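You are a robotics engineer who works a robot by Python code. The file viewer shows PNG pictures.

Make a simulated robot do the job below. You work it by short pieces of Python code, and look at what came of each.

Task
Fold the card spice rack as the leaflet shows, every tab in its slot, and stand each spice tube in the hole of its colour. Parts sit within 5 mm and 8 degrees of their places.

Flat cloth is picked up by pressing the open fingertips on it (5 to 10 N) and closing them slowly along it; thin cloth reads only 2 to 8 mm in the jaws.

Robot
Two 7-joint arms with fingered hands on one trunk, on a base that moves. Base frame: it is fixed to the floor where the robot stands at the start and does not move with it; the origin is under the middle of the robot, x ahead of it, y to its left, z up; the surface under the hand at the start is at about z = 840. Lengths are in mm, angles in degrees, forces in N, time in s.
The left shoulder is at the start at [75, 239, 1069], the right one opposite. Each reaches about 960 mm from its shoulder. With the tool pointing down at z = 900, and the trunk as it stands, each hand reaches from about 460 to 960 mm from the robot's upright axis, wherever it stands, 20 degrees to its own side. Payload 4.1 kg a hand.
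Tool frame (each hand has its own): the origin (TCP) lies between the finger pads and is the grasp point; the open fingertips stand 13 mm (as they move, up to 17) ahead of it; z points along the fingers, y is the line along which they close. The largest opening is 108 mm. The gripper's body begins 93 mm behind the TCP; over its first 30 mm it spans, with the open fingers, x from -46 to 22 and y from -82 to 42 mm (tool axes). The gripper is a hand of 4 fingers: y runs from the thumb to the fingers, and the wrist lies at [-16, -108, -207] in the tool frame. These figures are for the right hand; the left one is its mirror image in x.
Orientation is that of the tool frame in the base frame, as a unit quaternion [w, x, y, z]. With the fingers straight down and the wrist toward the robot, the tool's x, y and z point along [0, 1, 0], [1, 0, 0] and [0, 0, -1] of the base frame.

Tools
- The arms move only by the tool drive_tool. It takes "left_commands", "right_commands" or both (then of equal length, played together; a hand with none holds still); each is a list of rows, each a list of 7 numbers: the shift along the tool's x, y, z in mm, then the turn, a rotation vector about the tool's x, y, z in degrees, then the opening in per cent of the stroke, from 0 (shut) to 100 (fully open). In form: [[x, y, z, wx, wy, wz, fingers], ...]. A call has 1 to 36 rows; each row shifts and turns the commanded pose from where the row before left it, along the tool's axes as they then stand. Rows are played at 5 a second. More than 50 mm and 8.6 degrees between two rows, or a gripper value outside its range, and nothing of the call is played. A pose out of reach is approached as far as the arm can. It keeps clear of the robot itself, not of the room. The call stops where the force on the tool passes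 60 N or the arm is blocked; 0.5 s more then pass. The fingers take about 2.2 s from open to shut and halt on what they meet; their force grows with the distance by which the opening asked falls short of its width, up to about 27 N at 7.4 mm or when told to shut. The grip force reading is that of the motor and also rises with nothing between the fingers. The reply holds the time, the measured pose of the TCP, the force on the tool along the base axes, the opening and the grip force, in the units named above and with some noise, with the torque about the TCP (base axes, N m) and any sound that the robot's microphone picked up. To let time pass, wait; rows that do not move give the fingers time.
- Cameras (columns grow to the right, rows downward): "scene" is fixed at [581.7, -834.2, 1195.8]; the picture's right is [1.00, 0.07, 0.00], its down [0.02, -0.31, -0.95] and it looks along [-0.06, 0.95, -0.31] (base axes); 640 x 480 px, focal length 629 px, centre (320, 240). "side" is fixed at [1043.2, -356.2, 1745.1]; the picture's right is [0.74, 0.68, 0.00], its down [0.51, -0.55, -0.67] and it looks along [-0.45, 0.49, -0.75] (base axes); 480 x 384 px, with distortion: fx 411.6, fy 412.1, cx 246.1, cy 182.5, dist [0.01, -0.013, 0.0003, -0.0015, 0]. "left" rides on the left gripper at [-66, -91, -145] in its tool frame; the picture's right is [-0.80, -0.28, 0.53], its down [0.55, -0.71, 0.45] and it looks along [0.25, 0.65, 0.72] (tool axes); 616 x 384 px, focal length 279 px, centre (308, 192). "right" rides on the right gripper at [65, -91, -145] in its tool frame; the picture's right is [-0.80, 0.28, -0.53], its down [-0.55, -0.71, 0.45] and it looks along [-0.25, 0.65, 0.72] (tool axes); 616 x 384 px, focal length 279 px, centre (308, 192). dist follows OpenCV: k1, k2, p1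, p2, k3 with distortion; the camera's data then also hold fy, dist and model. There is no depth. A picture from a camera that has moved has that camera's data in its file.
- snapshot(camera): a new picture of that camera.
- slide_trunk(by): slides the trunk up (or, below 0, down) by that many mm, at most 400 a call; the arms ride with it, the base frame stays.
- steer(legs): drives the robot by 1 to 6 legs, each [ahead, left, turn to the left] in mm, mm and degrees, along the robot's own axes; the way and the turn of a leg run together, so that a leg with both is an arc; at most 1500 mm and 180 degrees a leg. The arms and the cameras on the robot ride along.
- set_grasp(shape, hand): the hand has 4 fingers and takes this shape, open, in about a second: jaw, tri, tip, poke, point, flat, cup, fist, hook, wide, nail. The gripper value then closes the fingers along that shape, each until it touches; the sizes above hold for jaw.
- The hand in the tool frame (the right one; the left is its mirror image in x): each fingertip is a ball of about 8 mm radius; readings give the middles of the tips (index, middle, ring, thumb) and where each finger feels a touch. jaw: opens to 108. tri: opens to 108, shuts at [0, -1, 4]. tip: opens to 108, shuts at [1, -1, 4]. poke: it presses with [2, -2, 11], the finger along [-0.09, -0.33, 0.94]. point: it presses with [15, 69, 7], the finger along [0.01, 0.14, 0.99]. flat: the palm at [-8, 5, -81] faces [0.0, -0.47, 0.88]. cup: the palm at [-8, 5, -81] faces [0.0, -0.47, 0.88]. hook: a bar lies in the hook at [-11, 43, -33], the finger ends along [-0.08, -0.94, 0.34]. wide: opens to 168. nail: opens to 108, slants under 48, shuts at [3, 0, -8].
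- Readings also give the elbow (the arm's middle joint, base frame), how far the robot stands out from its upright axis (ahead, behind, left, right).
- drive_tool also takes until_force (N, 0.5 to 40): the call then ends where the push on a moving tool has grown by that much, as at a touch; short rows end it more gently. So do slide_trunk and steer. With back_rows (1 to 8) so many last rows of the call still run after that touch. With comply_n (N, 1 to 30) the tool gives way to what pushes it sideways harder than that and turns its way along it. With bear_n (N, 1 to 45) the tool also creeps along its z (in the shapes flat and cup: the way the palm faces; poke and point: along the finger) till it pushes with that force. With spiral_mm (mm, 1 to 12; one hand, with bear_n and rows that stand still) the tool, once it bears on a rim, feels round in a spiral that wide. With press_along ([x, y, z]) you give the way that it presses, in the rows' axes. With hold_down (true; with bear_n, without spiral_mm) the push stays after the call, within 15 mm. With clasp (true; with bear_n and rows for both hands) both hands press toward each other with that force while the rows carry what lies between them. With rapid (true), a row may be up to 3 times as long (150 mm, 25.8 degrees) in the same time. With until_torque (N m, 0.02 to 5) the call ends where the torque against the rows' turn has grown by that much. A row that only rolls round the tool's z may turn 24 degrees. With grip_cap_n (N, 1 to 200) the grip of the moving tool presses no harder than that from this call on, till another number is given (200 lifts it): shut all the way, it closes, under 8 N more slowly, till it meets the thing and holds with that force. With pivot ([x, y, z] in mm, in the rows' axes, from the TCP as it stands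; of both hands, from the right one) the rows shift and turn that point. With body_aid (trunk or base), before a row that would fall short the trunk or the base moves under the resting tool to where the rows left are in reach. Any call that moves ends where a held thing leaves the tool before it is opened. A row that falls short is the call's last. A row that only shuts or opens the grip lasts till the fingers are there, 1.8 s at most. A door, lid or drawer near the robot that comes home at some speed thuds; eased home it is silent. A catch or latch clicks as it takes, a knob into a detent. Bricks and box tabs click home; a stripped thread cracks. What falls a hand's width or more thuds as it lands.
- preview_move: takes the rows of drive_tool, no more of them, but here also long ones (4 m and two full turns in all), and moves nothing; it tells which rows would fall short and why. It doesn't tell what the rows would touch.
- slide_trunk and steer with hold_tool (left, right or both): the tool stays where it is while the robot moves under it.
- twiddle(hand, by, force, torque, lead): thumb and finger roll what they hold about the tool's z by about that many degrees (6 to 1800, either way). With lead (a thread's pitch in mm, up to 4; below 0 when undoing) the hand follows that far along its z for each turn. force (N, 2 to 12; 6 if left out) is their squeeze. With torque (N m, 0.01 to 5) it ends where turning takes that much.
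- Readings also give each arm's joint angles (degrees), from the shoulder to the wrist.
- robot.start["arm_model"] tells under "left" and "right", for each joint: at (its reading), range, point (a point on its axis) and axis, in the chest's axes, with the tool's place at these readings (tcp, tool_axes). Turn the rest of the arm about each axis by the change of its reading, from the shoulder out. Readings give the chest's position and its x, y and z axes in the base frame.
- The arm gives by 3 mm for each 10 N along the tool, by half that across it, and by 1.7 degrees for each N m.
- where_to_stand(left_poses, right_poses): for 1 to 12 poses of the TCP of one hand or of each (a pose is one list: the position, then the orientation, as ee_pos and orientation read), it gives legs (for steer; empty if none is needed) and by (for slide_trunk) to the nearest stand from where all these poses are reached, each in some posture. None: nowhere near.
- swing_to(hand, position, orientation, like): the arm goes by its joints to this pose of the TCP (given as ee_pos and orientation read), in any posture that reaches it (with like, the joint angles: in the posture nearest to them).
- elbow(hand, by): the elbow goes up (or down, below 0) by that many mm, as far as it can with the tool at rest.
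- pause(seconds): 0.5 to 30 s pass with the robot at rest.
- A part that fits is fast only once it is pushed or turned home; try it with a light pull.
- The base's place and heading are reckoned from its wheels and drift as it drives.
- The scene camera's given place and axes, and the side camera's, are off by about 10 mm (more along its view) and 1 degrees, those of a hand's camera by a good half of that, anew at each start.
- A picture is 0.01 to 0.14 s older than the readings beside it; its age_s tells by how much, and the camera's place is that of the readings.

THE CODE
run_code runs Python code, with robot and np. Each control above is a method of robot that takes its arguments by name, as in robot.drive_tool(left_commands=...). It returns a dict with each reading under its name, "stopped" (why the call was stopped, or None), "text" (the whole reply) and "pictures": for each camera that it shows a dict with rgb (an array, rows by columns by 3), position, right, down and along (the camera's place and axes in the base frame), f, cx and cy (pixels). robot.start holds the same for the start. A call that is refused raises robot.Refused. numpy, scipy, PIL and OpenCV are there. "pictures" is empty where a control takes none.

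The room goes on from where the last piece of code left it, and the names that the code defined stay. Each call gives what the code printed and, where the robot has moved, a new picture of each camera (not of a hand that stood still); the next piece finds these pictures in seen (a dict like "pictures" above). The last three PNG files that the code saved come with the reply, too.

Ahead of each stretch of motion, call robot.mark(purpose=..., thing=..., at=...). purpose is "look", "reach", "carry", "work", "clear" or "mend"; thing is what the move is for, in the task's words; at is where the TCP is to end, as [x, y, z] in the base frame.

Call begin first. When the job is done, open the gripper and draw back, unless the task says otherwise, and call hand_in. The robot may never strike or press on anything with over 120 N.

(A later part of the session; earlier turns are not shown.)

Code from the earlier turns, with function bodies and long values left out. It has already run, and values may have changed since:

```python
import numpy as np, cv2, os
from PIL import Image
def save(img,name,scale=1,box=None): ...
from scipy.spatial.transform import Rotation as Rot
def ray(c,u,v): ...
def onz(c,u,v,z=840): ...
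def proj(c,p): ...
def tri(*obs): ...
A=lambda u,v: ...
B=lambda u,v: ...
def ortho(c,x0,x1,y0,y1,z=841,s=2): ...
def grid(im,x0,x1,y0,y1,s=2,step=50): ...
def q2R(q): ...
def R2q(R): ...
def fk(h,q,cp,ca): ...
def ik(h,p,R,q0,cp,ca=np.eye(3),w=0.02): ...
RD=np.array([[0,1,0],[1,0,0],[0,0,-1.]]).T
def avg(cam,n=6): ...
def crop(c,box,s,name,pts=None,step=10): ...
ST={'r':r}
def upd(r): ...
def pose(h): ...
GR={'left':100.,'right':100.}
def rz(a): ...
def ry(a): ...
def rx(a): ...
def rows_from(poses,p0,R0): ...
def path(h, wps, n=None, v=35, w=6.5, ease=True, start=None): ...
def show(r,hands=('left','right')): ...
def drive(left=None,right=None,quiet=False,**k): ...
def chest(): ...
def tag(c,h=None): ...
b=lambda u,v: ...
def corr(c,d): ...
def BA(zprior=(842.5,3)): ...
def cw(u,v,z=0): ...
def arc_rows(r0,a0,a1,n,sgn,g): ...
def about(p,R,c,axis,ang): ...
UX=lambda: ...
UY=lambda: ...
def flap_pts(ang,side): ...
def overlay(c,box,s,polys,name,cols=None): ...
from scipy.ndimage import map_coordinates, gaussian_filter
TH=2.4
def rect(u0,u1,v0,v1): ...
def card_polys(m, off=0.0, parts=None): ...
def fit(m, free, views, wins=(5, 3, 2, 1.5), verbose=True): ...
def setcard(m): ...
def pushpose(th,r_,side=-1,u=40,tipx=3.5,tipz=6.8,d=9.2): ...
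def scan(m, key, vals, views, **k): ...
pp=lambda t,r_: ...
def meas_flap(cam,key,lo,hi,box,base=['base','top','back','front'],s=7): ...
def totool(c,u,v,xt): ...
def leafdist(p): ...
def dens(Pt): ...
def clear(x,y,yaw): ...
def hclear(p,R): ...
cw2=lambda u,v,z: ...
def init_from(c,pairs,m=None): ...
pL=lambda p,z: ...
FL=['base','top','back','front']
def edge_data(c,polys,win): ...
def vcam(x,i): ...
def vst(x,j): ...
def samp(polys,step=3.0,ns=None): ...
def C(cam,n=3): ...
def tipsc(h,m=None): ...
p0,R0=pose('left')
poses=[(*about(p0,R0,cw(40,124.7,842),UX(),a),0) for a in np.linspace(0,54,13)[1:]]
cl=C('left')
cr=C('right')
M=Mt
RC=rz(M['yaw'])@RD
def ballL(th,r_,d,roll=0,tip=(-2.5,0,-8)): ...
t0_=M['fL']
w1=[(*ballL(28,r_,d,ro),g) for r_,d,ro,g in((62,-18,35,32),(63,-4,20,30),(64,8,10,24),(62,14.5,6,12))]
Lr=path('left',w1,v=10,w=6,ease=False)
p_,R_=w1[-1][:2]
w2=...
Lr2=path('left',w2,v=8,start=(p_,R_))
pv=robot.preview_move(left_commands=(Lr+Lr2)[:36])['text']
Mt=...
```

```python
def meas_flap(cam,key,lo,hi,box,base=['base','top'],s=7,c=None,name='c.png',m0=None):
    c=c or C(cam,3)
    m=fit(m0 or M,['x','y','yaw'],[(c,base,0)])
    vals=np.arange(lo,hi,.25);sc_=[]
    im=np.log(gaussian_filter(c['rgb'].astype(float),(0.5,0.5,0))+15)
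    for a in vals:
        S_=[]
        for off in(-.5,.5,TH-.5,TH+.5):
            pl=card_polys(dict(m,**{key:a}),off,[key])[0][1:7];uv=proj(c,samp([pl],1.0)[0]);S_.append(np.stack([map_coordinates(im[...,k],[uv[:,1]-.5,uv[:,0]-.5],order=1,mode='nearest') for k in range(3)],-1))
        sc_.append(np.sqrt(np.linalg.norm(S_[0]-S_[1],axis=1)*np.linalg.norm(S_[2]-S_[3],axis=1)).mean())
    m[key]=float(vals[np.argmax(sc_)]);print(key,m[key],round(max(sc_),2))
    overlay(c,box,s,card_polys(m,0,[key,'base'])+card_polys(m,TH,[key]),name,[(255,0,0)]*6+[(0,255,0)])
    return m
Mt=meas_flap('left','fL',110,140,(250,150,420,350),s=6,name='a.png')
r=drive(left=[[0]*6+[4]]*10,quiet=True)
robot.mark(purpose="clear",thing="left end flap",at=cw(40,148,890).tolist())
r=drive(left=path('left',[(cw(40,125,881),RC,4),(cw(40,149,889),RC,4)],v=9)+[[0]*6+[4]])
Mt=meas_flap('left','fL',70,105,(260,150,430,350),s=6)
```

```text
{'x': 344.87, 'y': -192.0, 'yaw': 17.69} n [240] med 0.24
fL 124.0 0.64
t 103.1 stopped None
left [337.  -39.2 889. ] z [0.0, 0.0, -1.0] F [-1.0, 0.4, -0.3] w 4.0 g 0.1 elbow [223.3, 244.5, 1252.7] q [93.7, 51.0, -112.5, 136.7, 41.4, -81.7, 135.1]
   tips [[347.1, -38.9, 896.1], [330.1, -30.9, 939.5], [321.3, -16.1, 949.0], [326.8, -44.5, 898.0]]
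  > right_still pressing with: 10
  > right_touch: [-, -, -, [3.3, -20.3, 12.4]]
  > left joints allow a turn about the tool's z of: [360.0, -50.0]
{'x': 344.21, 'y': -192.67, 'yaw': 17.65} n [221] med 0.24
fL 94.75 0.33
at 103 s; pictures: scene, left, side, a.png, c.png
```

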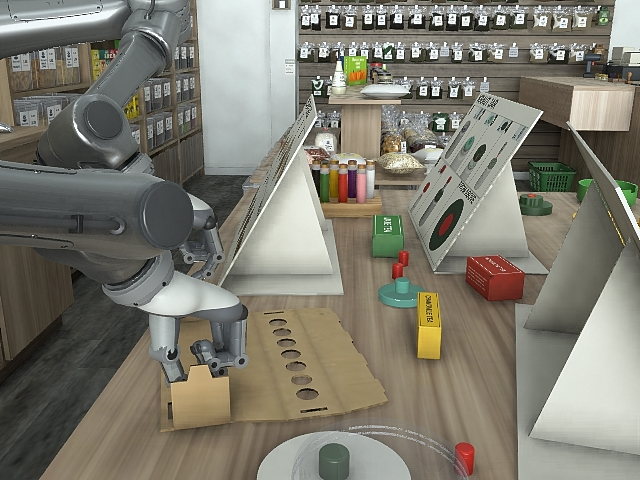

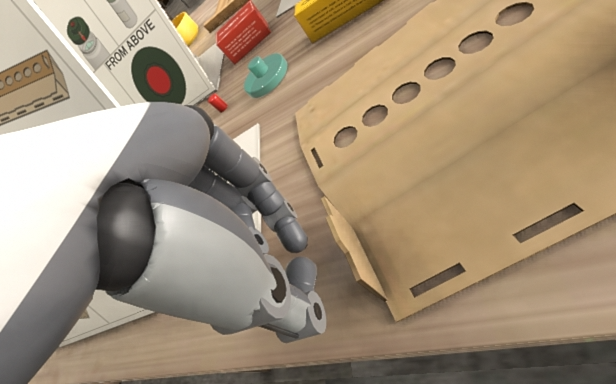

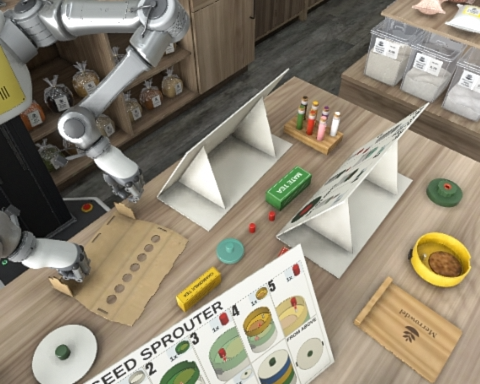

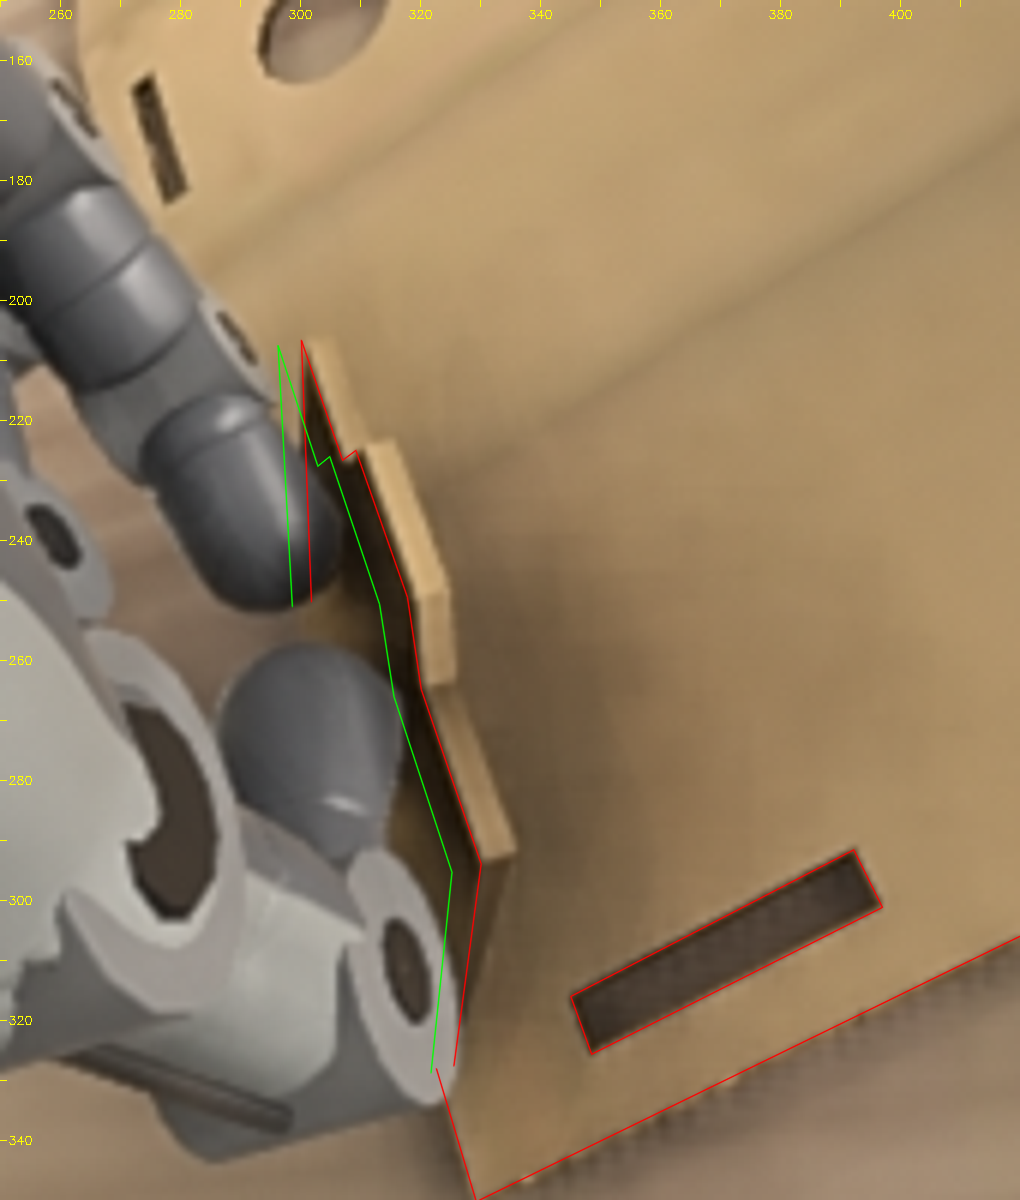

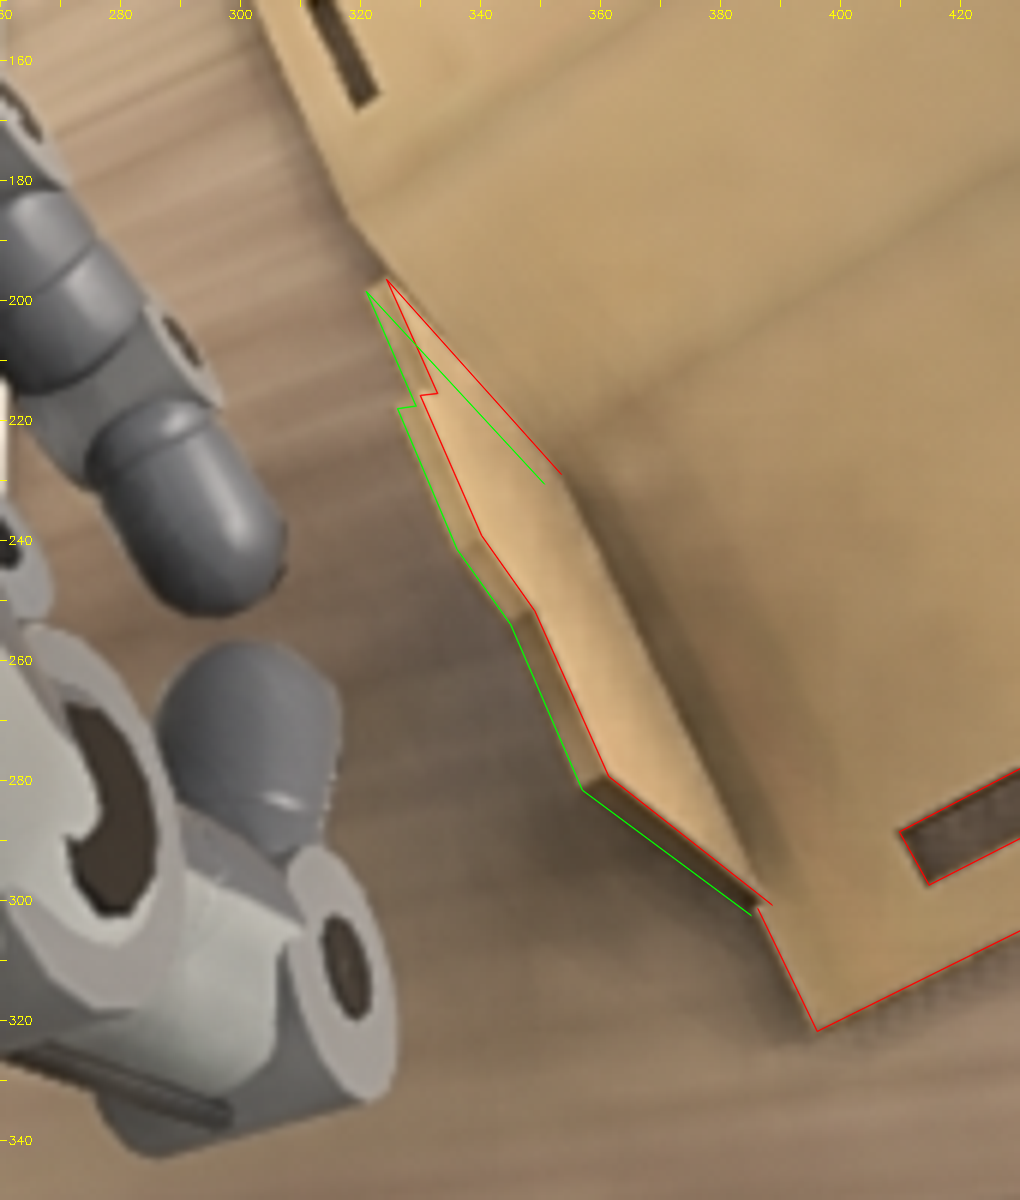

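```python
M=dict(M,fL=94.75,x=344.0,y=-192.9,yaw=17.75);setcard(M)
cr=C('right',5);print(proj(cr,card_polys(M,0,['fL'])[0]))
Mr=fit(M,['x','y','yaw'],[(cr,FL,0)])
overlay(cr,(130,0,270,100),9,card_polys(Mr,0,['fL','base']),'a.png',[(255,0,0)]);
save(cr['rgb'],'b.png',2)
```

```text
[[105.8  30. ]
 [110.  -39.7]
 [138.9 -34.2]
 [148.6 -44.9]
 [173.8 -39.4]
 [177.8 -26.8]
 [198.5 -22.9]
 [181.   32.9]]
{'x': 345.53, 'y': -191.86, 'yaw': 17.76} n [374] med 0.26
at 103 s; pictures: a.png, b.png
```

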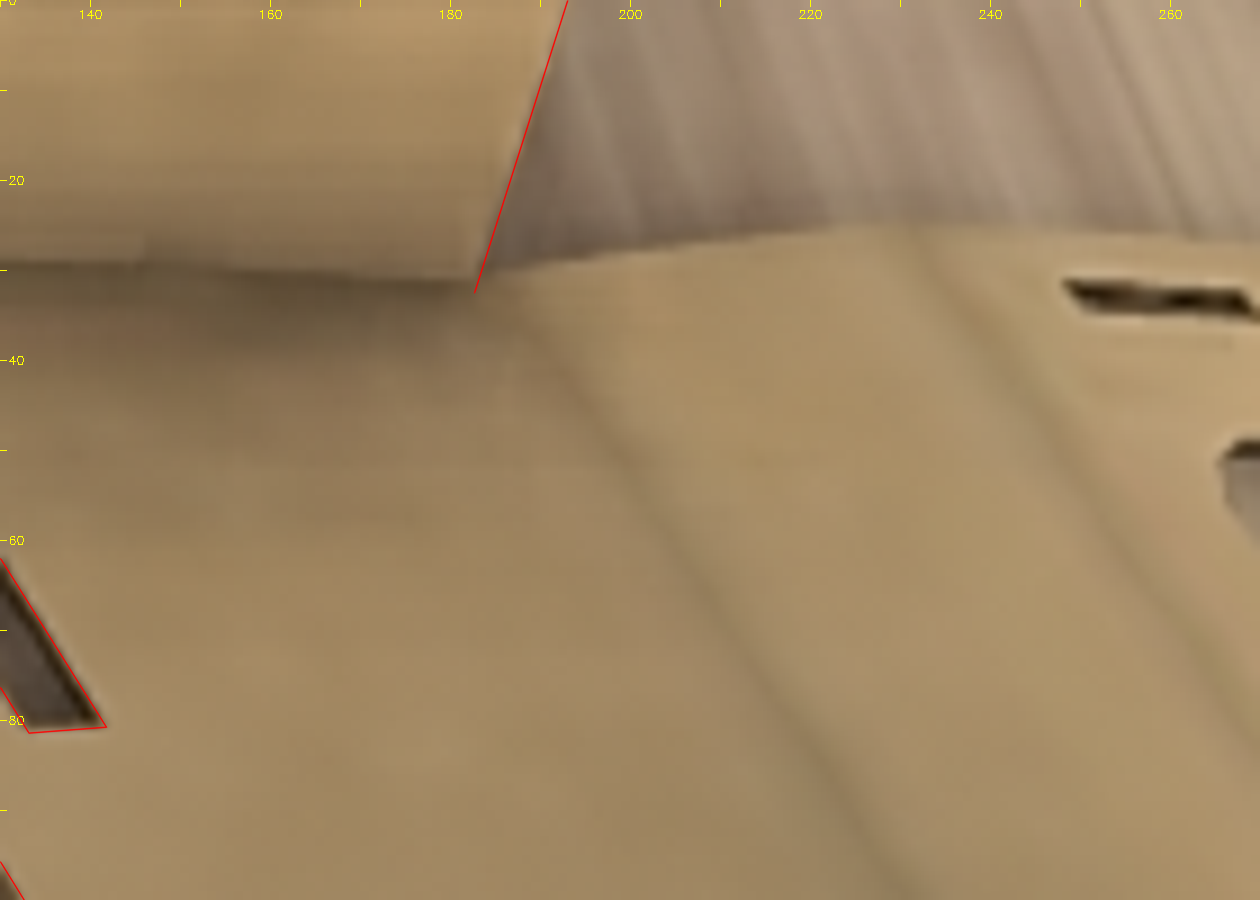

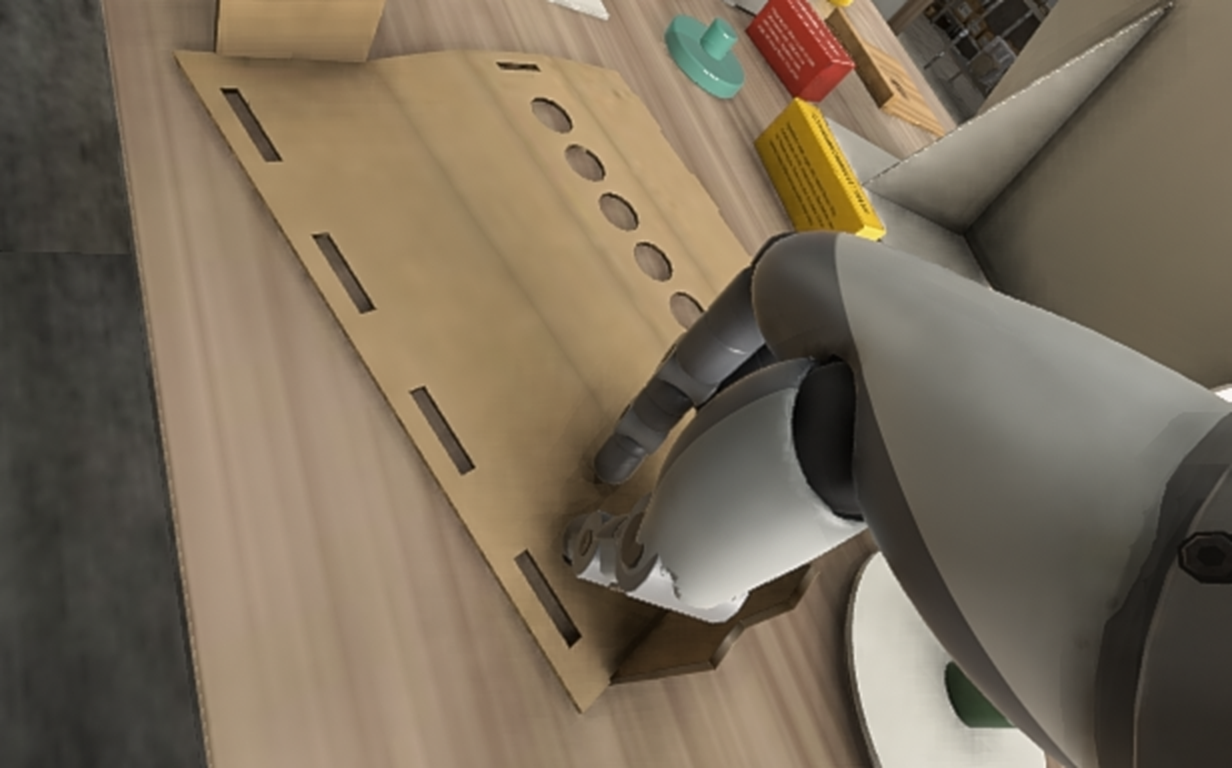

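```python
def inL(th,r_): return ballL(th,r_,-9.7,0)[0]
robot.mark(purpose="work",thing="ease the left end flap back to upright",at=inL(68,47).tolist())
wps=[(cw(40,146,903),RC,4),(cw(40,125,906),RC,4),(cw(40,107,902),RC,4),(cw(40,107,884),RC,4),(inL(90,48),RC,4),(inL(68,47),RC,4)]
r=drive(left=path('left',wps,v=12)+[[0]*6+[4]]*2,quiet=True);print(tipsc('left'))
wps=[(cw(40,112,887),RC,4),(cw(40,112,903),RC,4),(cw(40,143,906),RC,4)]
r=drive(left=path('left',wps,v=12))
Mt=meas_flap('left','fL',70,105,(260,170,430,370),s=6)
```

```text
[[ 49.1 133.2 886.5]
 [ 35.7 146.1 929.9]
 [ 31.8 163.  939.3]
 [ 28.1 134.1 888.5]]
t 108.8 stopped None
left [339.7 -45.5 906. ] z [-0.0, 0.0, -1.0] F [-1.5, 0.3, 0.1] w 4.0 g 0.1 elbow [219.6, 242.0, 1269.3] q [95.3, 51.0, -110.8, 136.9, 44.6, -82.1, 134.2]
   tips [[349.8, -45.2, 913.1], [333.1, -37.3, 956.5], [324.3, -22.6, 966.1], [329.5, -50.8, 915.1]]
  > right_still pressing with: 10
  > right_touch: [[4.1, 15.2, 12.5], -, -, [4.3, -18.7, 13.5]]
  > left joints allow a turn about the tool's z of: [100.0, -50.0]
{'x': 344.73, 'y': -194.0, 'yaw': 17.8} n [237] med 0.25
fL 81.0 0.35
at 109 s; pictures: scene, left, side, c.png
```

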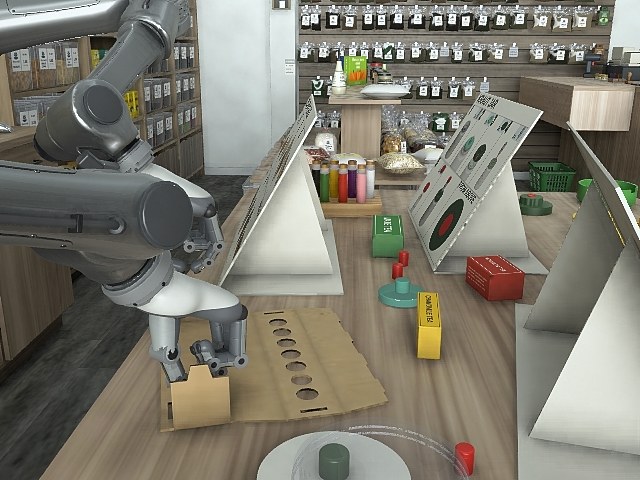

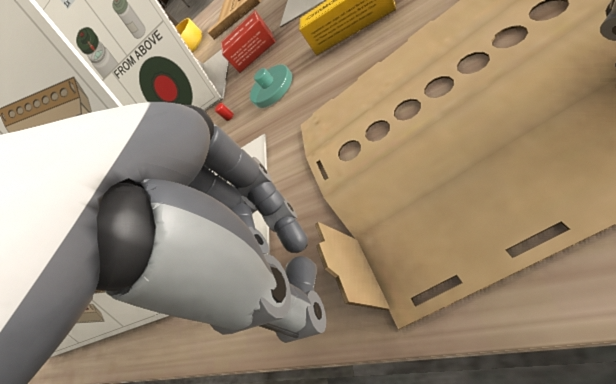

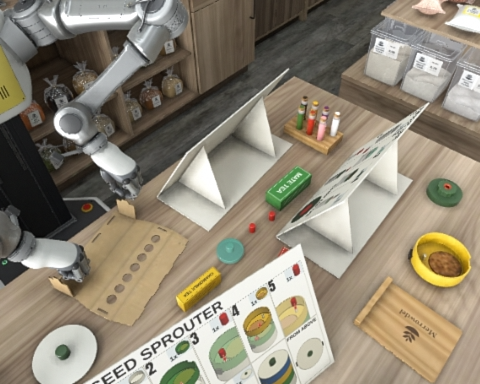

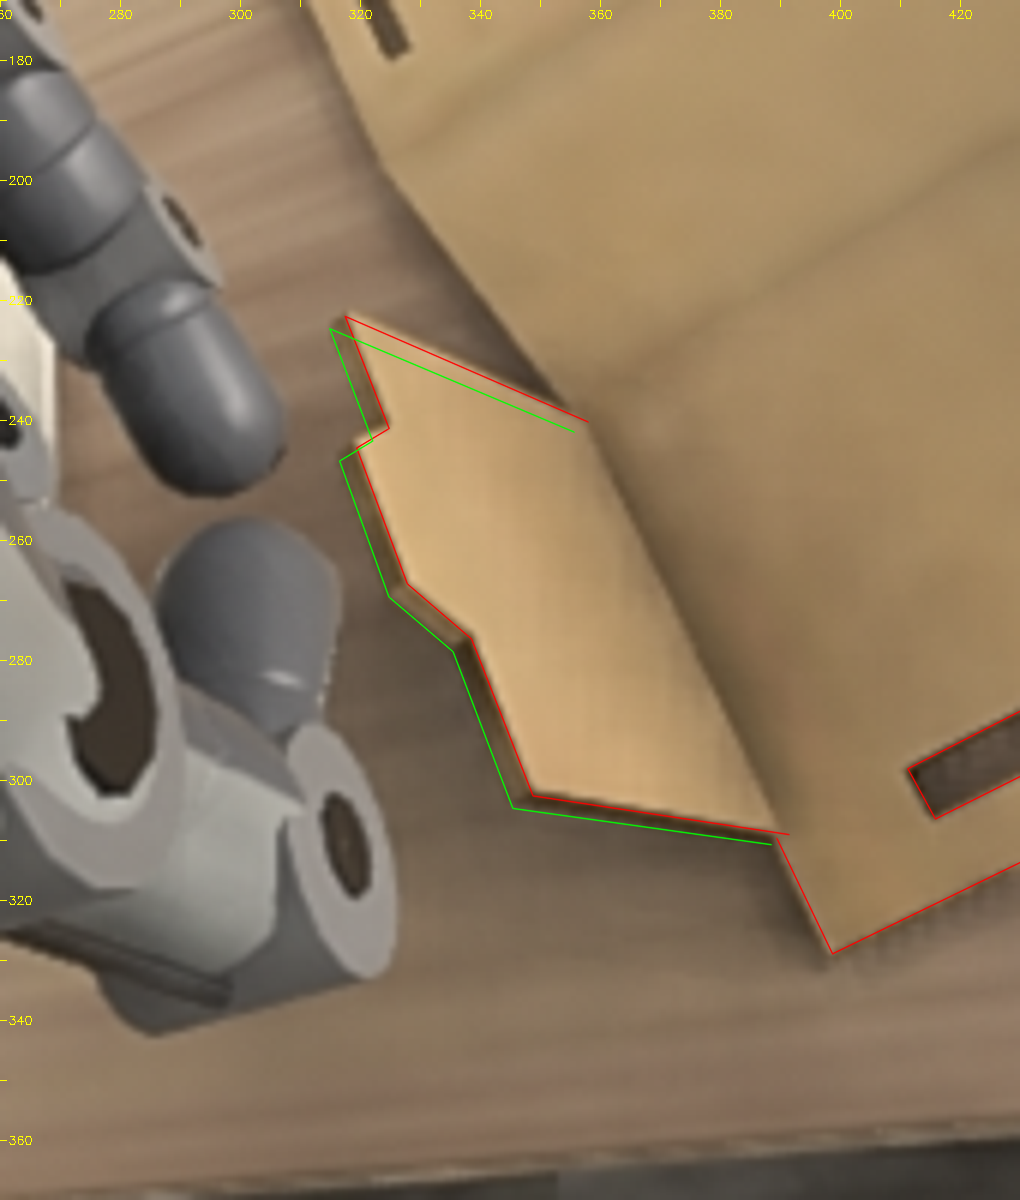

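```python
M=dict(Mt);setcard(M);RC=rz(M['yaw'])@RD
outL=lambda th,r_=46: ballL(th,r_,9.2,0,tip=(-3,0,-7.3))[0]
robot.mark(purpose="work",thing="set the left end flap upright",at=outL(91).tolist())
wps=[(cw(40,150,900),RC,4),(cw(40,149,882),RC,4),(outL(91),RC,4)]
r=drive(left=path('left',wps,v=9)+[[0]*6+[4]],quiet=True);print(tipsc('left'))
Mt=meas_flap('left','fL',80,100,(260,170,430,370),s=5,name='a.png')
r=drive(left=[[5,0,0,0,0,0,4]]*2,quiet=True)
Mt=meas_flap('left','fL',75,100,(260,170,430,370),s=5)
```

```text
[[ 49.6 134.5 887.9]
 [ 36.1 147.3 931.3]
 [ 32.2 164.1 940.8]
 [ 28.6 135.4 889.9]]
{'x': 344.66, 'y': -193.43, 'yaw': 17.79} n [225] med 0.25
fL 90.5 0.54
{'x': 343.81, 'y': -192.74, 'yaw': 17.68} n [217] med 0.24
fL 90.75 0.36
at 112 s; pictures: scene, left, side, a.png, c.png
```

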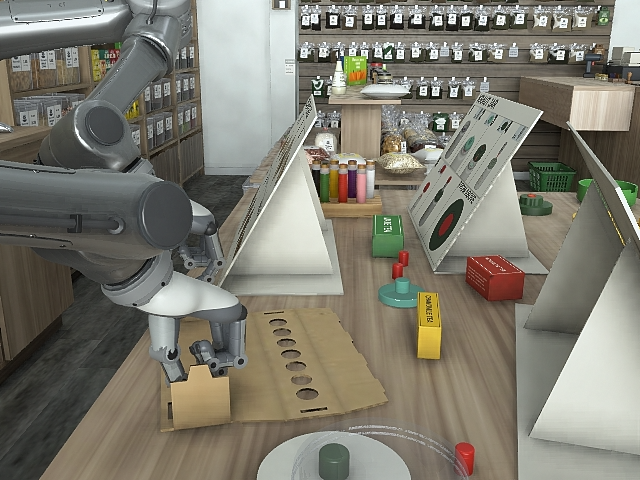

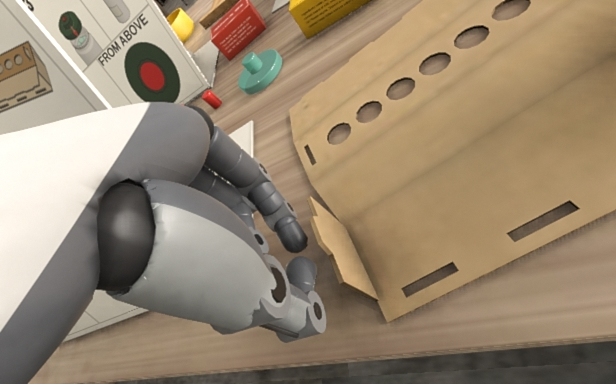

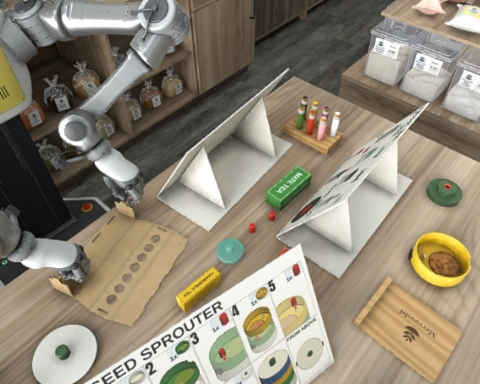

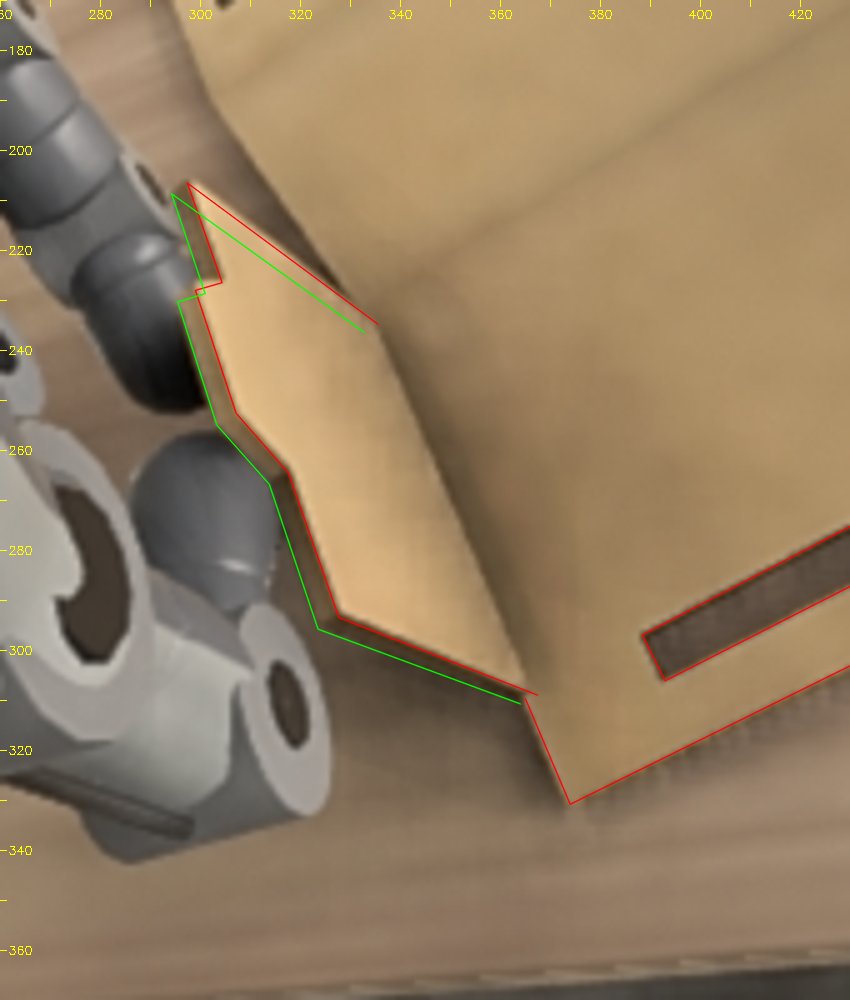

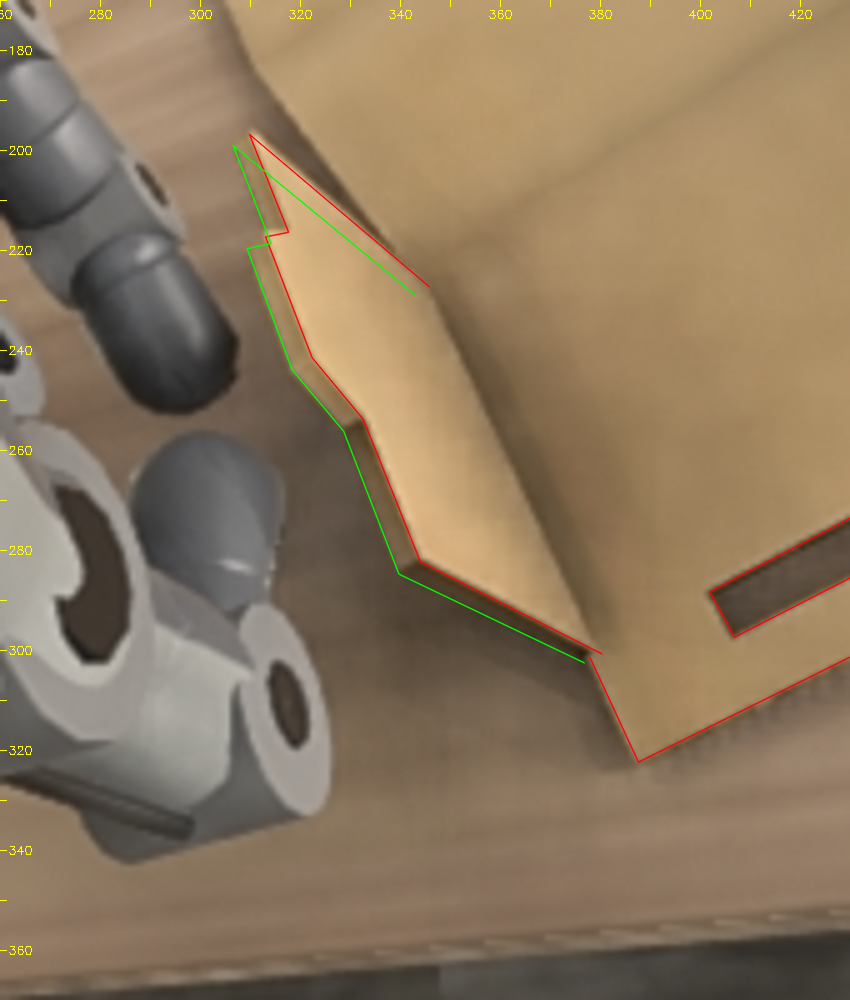

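```python
M=dict(Mt,fL=90.6);setcard(M);RC=rz(M['yaw'])@RD
RF=rz(M['yaw'])@ry(-16)@RD
cp,ca=chest();q=np.array(ST['r']['left_joint angles'])
for yw in(17.7,5,-10):
    Rf=rz(yw)@ry(-16)@RD;pf=cw(55,0,851)-Rf@np.array([5,114,-22])
    qq,e=ik('left',pf,Rf,q,cp,ca);print(yw,pf,qq,round(e,1),fk('left',qq,cp,ca)[2][[3,5]])
    Lr=path('left',[(cw(35,146,915),RC,20),(cw(-20,110,925),rz(yw)@ry(-5)@RD,60),(pf+[-15,15,60],Rf,100),(pf,Rf,100)],v=20)
    print(robot.preview_move(left_commands=Lr)['text'])
```

```text
17.7 [ 299.1 -212.3  798.4] [  85.3   13.2 -114.5  118.9   36.6 -105.3  153.5] 0.0 [[ 266.5   25.7 1132.2]
 [ 140.7 -245.8  967.5]]
every row is in reach
left fingertips at the last pose, as now bent (base frame): [[307.0, -212.0, 808.0], [279.0, -208.0, 847.0], [268.0, -193.0, 854.0], [287.0, -217.0, 805.0]]
5 [ 293.5 -190.   798.4] [  84.7   19.9 -119.9  125.    22.3  -99.3  146.5] 0.0 [[ 269.5   71.6 1138.9]
 [ 131.6 -187.9  967.5]]
every row is in reach
left fingertips at the last pose, as now bent (base frame): [[301.0, -192.0, 808.0], [275.0, -182.0, 847.0], [267.0, -164.0, 854.0], [281.0, -192.0, 804.0]]
-10 [ 293.4 -163.   798.4] [  83.3   29.6 -125.1  128.3    4.6  -87.7  136.4] 0.0 [[ 263.6  138.5 1147.3]
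 [ 137.6 -119.   967.5]]
every row is in reach
left fingertips at the last pose, as now bent (base frame): [[300.0, -166.0, 809.0], [277.0, -150.0, 847.0], [274.0, -131.0, 854.0], [280.0, -162.0, 805.0]]
at 112 s; pictures: scene, side
```

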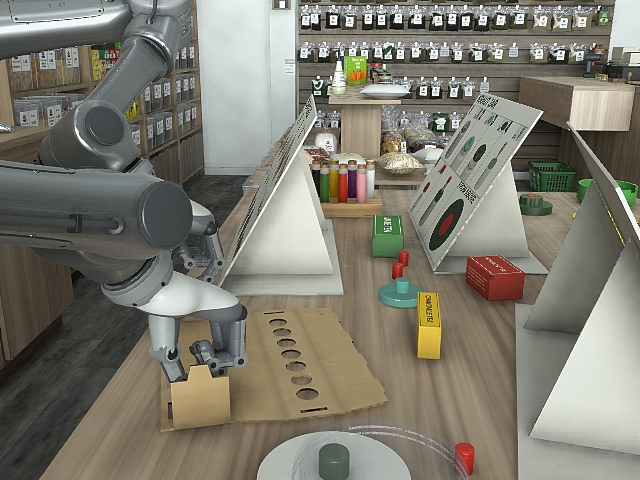

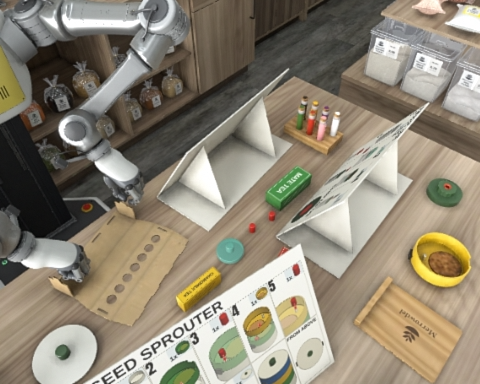

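```python
RF=rz(10)@ry(-16)@RD
robot.mark(purpose="reach",thing="base of the card spice rack",at=cw(-65,15,860).tolist())
Lr=path('left',[(cw(30,148,908),RC,10),(cw(-30,115,915),rz(14)@ry(-6)@RD,50),(cw(-68,25,870),RF,100)],v=24)
r=drive(left=Lr)
r=upd(robot.set_grasp(shape="flat",hand="left"));show(r,['left']);print(r['left_fingertips']);print(tipsc('left'))
```

```text
t 115.8 stopped None
left [ 270.8 -189.   872.4] z [0.28, 0.05, -0.96] F [-1.1, -0.4, 0.1] w 102.3 g 0.1 elbow [265.8, 87.6, 1123.6] q [80.9, 21.5, -105.2, 133.7, 28.6, -115.8, 141.0]
   tips [[330.1, -179.3, 886.4], [251.5, -182.2, 919.8], [242.4, -166.8, 927.9], [212.4, -192.3, 853.3]]
  > right_still pressing with: 10
  > right_touch: [-, -, -, [4.4, -18.9, 14.1]]
  > left joints allow a turn about the tool's z of: [220.0, -20.0]
t 116.7 stopped None
left [ 271.1 -188.7  872.3] z [0.28, 0.05, -0.96] F [0.1, -0.2, 0.0] w 0.1 g 0.1 elbow [265.8, 87.6, 1123.6] q [80.9, 21.5, -105.2, 133.7, 28.6, -115.8, 141.0]
   tips [[362.7, -184.5, 923.8], [369.8, -159.5, 920.3], [356.6, -139.0, 922.1], [312.5, -195.1, 910.2]]
  > right_still pressing with: 10
  > right_touch: [[3.9, 14.9, 12.8], -, -, [4.1, -18.7, 12.6]]
[[-11.3, 101.8, -23.9], [12.1, 111.6, -17.3], [34.6, 102.9, -21.7], [-13.3, 48.8, -25.2]]
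[[ 20.5   2.1 923.8]
 [ 34.9  23.8 920.3]
 [ 28.5  47.4 922.1]
 [-30.5   7.2 910.2]]
at 117 s; pictures: scene, left, side
```

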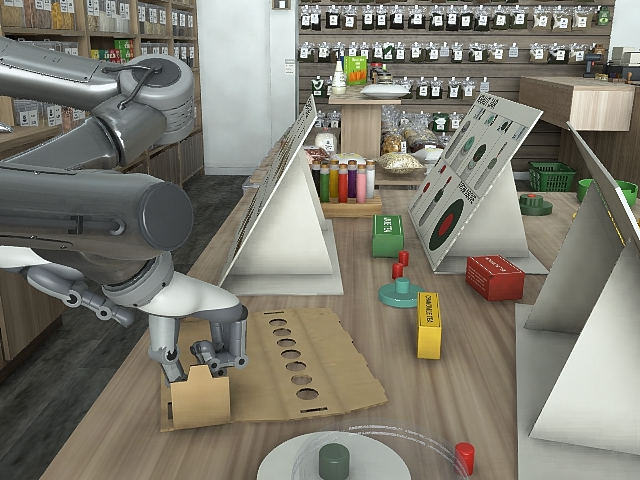

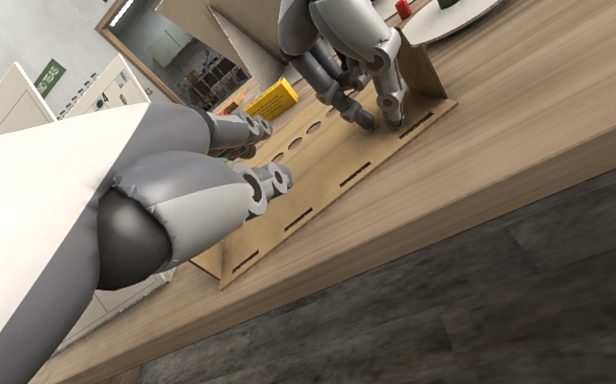

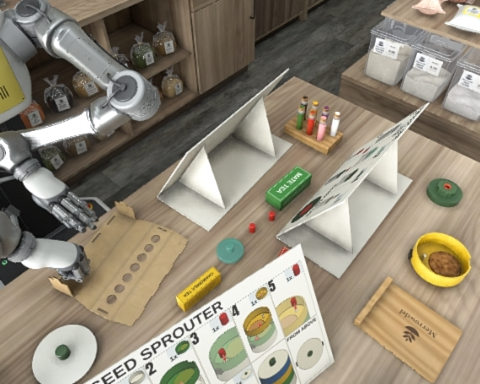

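```python
RF=rz(15)@ry(-3)@RD
mt=np.array([12.1,111.6,-17.3])
pF=lambda u,v,z: cw(u,v,z)-RF@mt
robot.mark(purpose="work",thing="hold down the base of the card spice rack",at=pF(56,14,851).tolist())
Lr=path('left',[(pF(52,15,885),RF,100),(pF(56,14,862),RF,100)],v=15)
print(robot.preview_move(left_commands=Lr)['text'])
r=drive(left=Lr,quiet=True);print(tipsc('left'))
def wrows(h,d,n,g=None):
    R=pose(h)[1];return [[*map(float,R.T@np.array(d,float)),0,0,0,GR[h] if g is None else g]]*n
r=drive(left=wrows('left',[0,0,-3],2)+wrows('left',[0,0,-1.5],7),until_force=2.5,quiet=True);print(r['stopped'],tipsc('left'))
dn=lambda h:(pose(h)[1].T@np.array([0,0,-1.])).tolist()
r=drive(left=[[0]*6+[100]]*4,bear_n=12,hold_down=True,press_along=dn('left'));print(tipsc('left'))
```

```text
every row is in reach
left fingertips at the last pose, as now bent (base frame): [[390.0, -188.0, 865.0], [394.0, -162.0, 861.0], [378.0, -143.0, 864.0], [339.0, -203.0, 864.0]]
[[ 46.8  -9.9 871.9]
 [ 59.3  14.7 866.3]
 [ 49.6  38.2 870.2]
 [ -3.3  -8.5 872.1]]
None [[ 47.8 -10.4 852.8]
 [ 61.5  13.7 849.5]
 [ 50.7  37.7 851.2]
 [ -2.2  -9.1 852.8]]
t 122.0 stopped None
left [ 291.  -202.5  815.5] z [0.08, 0.02, -1.0] F [-2.7, 0.7, 8.7] w 103.6 g 0.1 elbow [264.0, 87.8, 1125.2] q [80.6, 21.4, -105.1, 123.4, 37.4, -100.7, 142.4]
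   tips [[392.4, -188.2, 851.2], [398.5, -161.5, 848.8], [381.3, -141.5, 849.7], [343.7, -202.1, 850.5]]
  > left_mean force: [-1.64, 0.56, 6.26]
  > left_still pressing with: 12
  > left_touch: [-, [10.4, 116.5, -18.2], -, [-14.0, 56.2, -21.9]]
  > right_mean force: [1.5, -1.4, 8.85]
  > right_still pressing with: 10
  > right_touch: [[5.0, 15.9, 13.1], -, -, [4.1, -17.6, 12.6]]
  > left joints allow a turn about the tool's z of: [200.0, -40.0]
[[ 47.7 -10.4 851.2]
 [ 61.6  13.1 848.8]
 [ 51.2  37.5 849.7]
 [ -2.9  -8.9 850.5]]
at 122 s; pictures: scene, left, side
```

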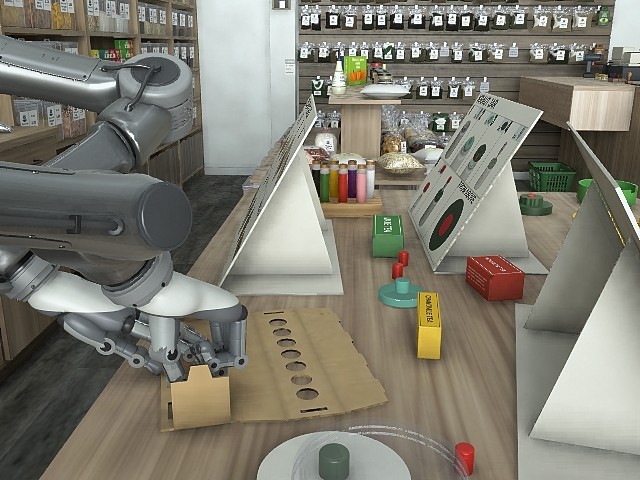

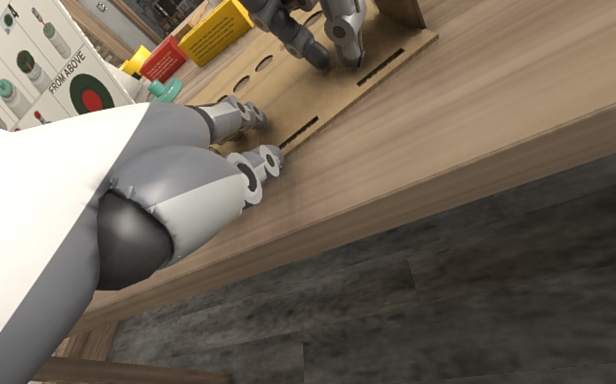

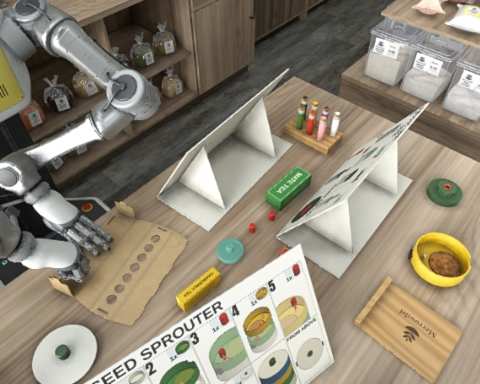

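```python
p0,R0=pose('left');mt=np.array(ST['r']['left_fingertips'][1])
RF=Rot.from_rotvec(np.radians(4.5)*UY()).as_matrix()@R0
robot.mark(purpose="mend",thing="hold down the base of the card spice rack",at=pF(55,14,851).tolist())
Lr=path('left',[(p0+[0,0,8],R0,100),(pF(55,13,858),RF,100)],n=5)
r=drive(left=Lr,quiet=True);print(r['stopped'],tipsc('left'))
r=drive(left=[[0]*6+[100]]*8,bear_n=12,hold_down=True,press_along=dn('left'));print(tipsc('left'))
```

```text
None [[ 42.  -10.8 855.8]
 [ 51.8  13.7 849.5]
 [ 44.7  37.2 854.7]
 [ -8.2  -9.4 859.6]]
t 125.6 stopped None
left [ 282.3 -205.1  825. ] z [0.01, 0.0, -1.0] F [-2.7, 0.4, 10.5] w 103.6 g 0.1 elbow [264.5, 96.4, 1127.5] q [80.5, 22.6, -101.7, 124.5, 41.4, -99.4, 140.4]
   tips [[386.0, -190.2, 852.9], [390.9, -162.8, 848.5], [374.1, -143.7, 851.7], [337.8, -204.1, 855.3]]
  > left_mean force: [-2.14, -0.22, 7.57]
  > left_still pressing with: 12
  > left_touch: [-, [11.9, 115.9, -17.9], -, -]
  > right_mean force: [1.9, -0.13, 9.55]
  > right_still pressing with: 10
  > right_touch: [[4.2, 17.0, 12.7], -, -, [4.2, -17.7, 12.5]]
  > left joints allow a turn about the tool's z of: [200.0, -40.0]
[[ 41.  -10.5 852.9]
 [ 53.9  14.2 848.5]
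 [ 43.7  37.6 851.7]
 [ -9.2  -9.  855.3]]
at 126 s; pictures: scene, left, side
```

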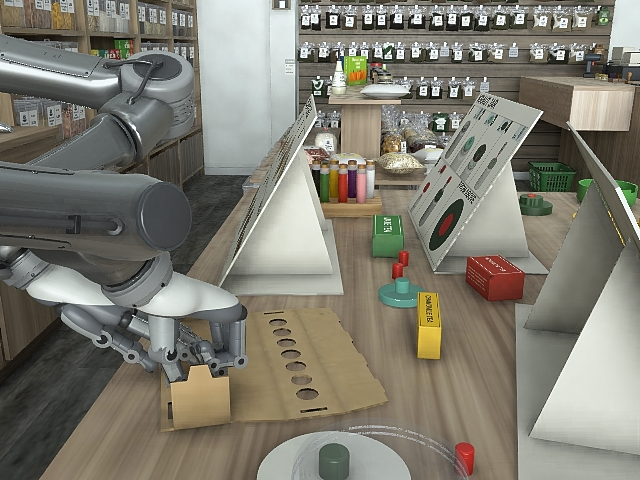

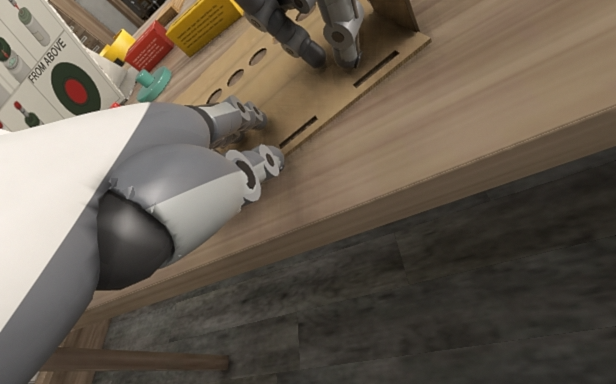

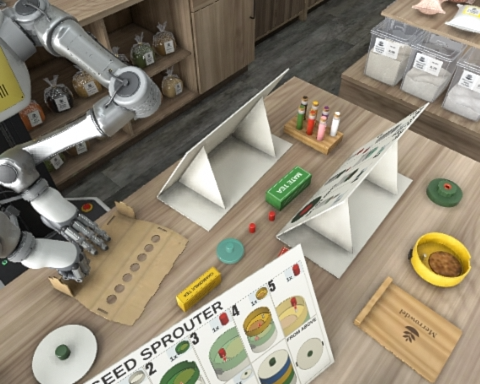

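```python
cs,cr,cl=C('scene'),C('right'),C('left')
for c in(cs,cr,cl): fit(M,['x','y','yaw'],[(c,FL,0)])
M=fit(M,['x','y','yaw'],[(cs,FL,0),(cr,FL,0),(cl,FL,0)]);setcard(M);RC=rz(M['yaw'])@RD
robot.mark(purpose="work",thing="set the right end flap upright",at=cw(40,-113,890).tolist())
p0,R0=pose('right')
r=drive(right=[[0,0,-3,0,0,0,16]]*3,quiet=True);print(r['stopped'])
Rr=path('right',[(cw(41,-82,880),rz(M['yaw']+14)@RD,12),(cw(40,-106,891),RC,12)],v=14)
r=drive(right=Rr);print(tipsc('right'))
```

```text
{'x': 344.63, 'y': -192.91, 'yaw': 17.68} n [365] med 0.23
{'x': 345.04, 'y': -192.97, 'yaw': 17.61} n [283] med 0.25
{'x': 346.43, 'y': -193.77, 'yaw': 17.78} n [201] med 0.23
{'x': 344.99, 'y': -193.1, 'yaw': 17.66} n [358, 283, 168] med 0.25
None
t 129.2 stopped None
right [ 414.8 -282.6  892. ] z [-0.01, -0.01, -1.0] F [-0.3, 0.3, -0.3] w 12.3 g 0.0 elbow [196.9, -626.6, 1193.2] q [77.3, 56.3, -79.3, 105.0, -122.9, 56.8, -121.3]
   tips [[428.2, -278.4, 886.8], [414.1, -293.4, 943.0], [416.0, -310.3, 952.6], [400.5, -287.3, 889.2]]
  > left_still pressing with: 12
  > left_touch: [-, [12.3, 115.0, -16.3], -, -]
  > right joints allow a turn about the tool's z of: [320.0, -30.0]
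[[  53.4 -106.5  886.8]
 [  35.4 -116.5  943. ]
 [  32.1 -133.3  952.6]
 [  24.3 -106.6  889.2]]
at 129 s; pictures: scene, right, side
```

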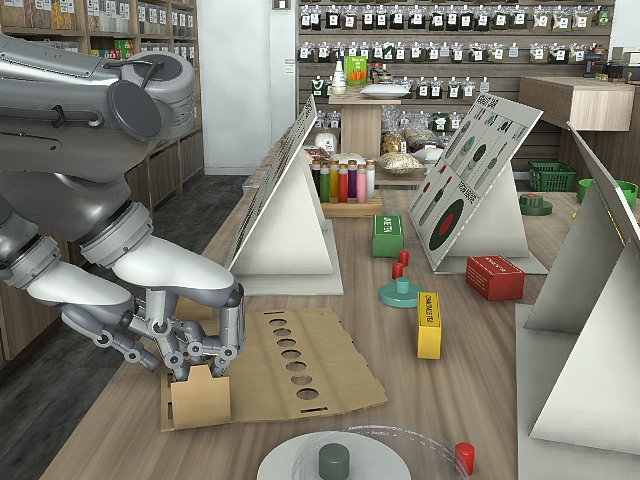

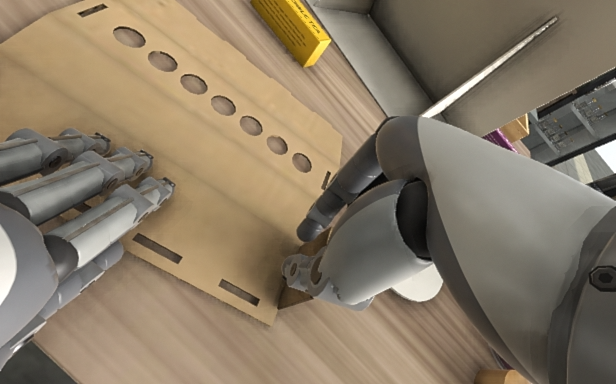

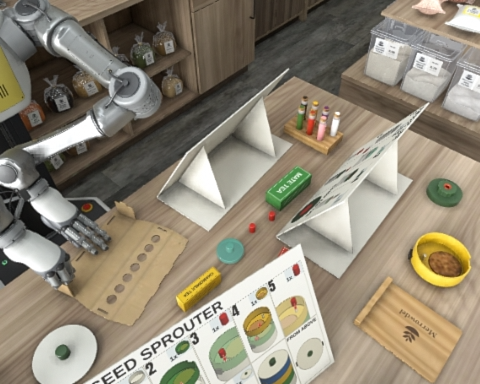

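```python
def meas_edge(c,key,lo,hi,segs,m,rmax=None):
    vals=np.arange(lo,hi,.25);sc_=[];im=np.log(gaussian_filter(c['rgb'].astype(float),(0.5,0.5,0))+15)
    for a in vals:
        S_=[]
        for off in(-.5,.5,TH-.5,TH+.5):
            pl=card_polys(dict(m,**{key:a}),off,[key])[0];a0,a1=pl[0],pl[1]
            Pp=a0+(a1-a0)*np.linspace(segs[0],segs[1],25)[:,None];uv=proj(c,Pp);S_.append(np.stack([map_coordinates(im[...,k],[uv[:,1]-.5,uv[:,0]-.5],order=1,mode='nearest') for k in range(3)],-1))
        sc_.append(np.sqrt(np.linalg.norm(S_[0]-S_[1],axis=1)*np.linalg.norm(S_[2]-S_[3],axis=1)).mean())
    return float(vals[np.argmax(sc_)])
sA=C('scene',6);cr=C('right');Mt=fit(M,['x','y','yaw'],[(cr,FL,0)]);print(meas_edge(cr,'fR',84,98,(.25,.75),Mt))
overlay(cr,(260,220,350,330),6,card_polys(Mt,0,['fR'])+card_polys(Mt,TH,['fR']),'a.png');
r=drive(right=wrows('right',-2.3*UY(),3)+[[0]*6+[12]],quiet=True);print(tipsc('right')[[0,3]])
sB=C('scene',6);cr=C('right');Mt=fit(M,['x','y','yaw'],[(cr,FL,0)]);Mt['fR']=meas_edge(cr,'fR',84,98,(.25,.75),Mt);print(Mt['fR'])
overlay(cr,(260,220,350,330),6,card_polys(Mt,0,['fR'])+card_polys(Mt,TH,['fR']),'b.png');
Image.fromarray(np.hstack([overlay(s_,(160,355,240,435),7,card_polys(dict(M,fR=90.),TH,['fR']),None) for s_ in(sA,sB)])).save('c.png')
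```

```text
{'x': 344.04, 'y': -192.61, 'yaw': 17.72} n [364] med 0.25
92.25
[[  53.9 -113.9  885.9]
 [  24.8 -114.   888.3]]
{'x': 345.43, 'y': -192.7, 'yaw': 17.53} n [350] med 0.25
89.5
at 130 s; pictures: scene, right, side, a.png, b.png, c.png
```

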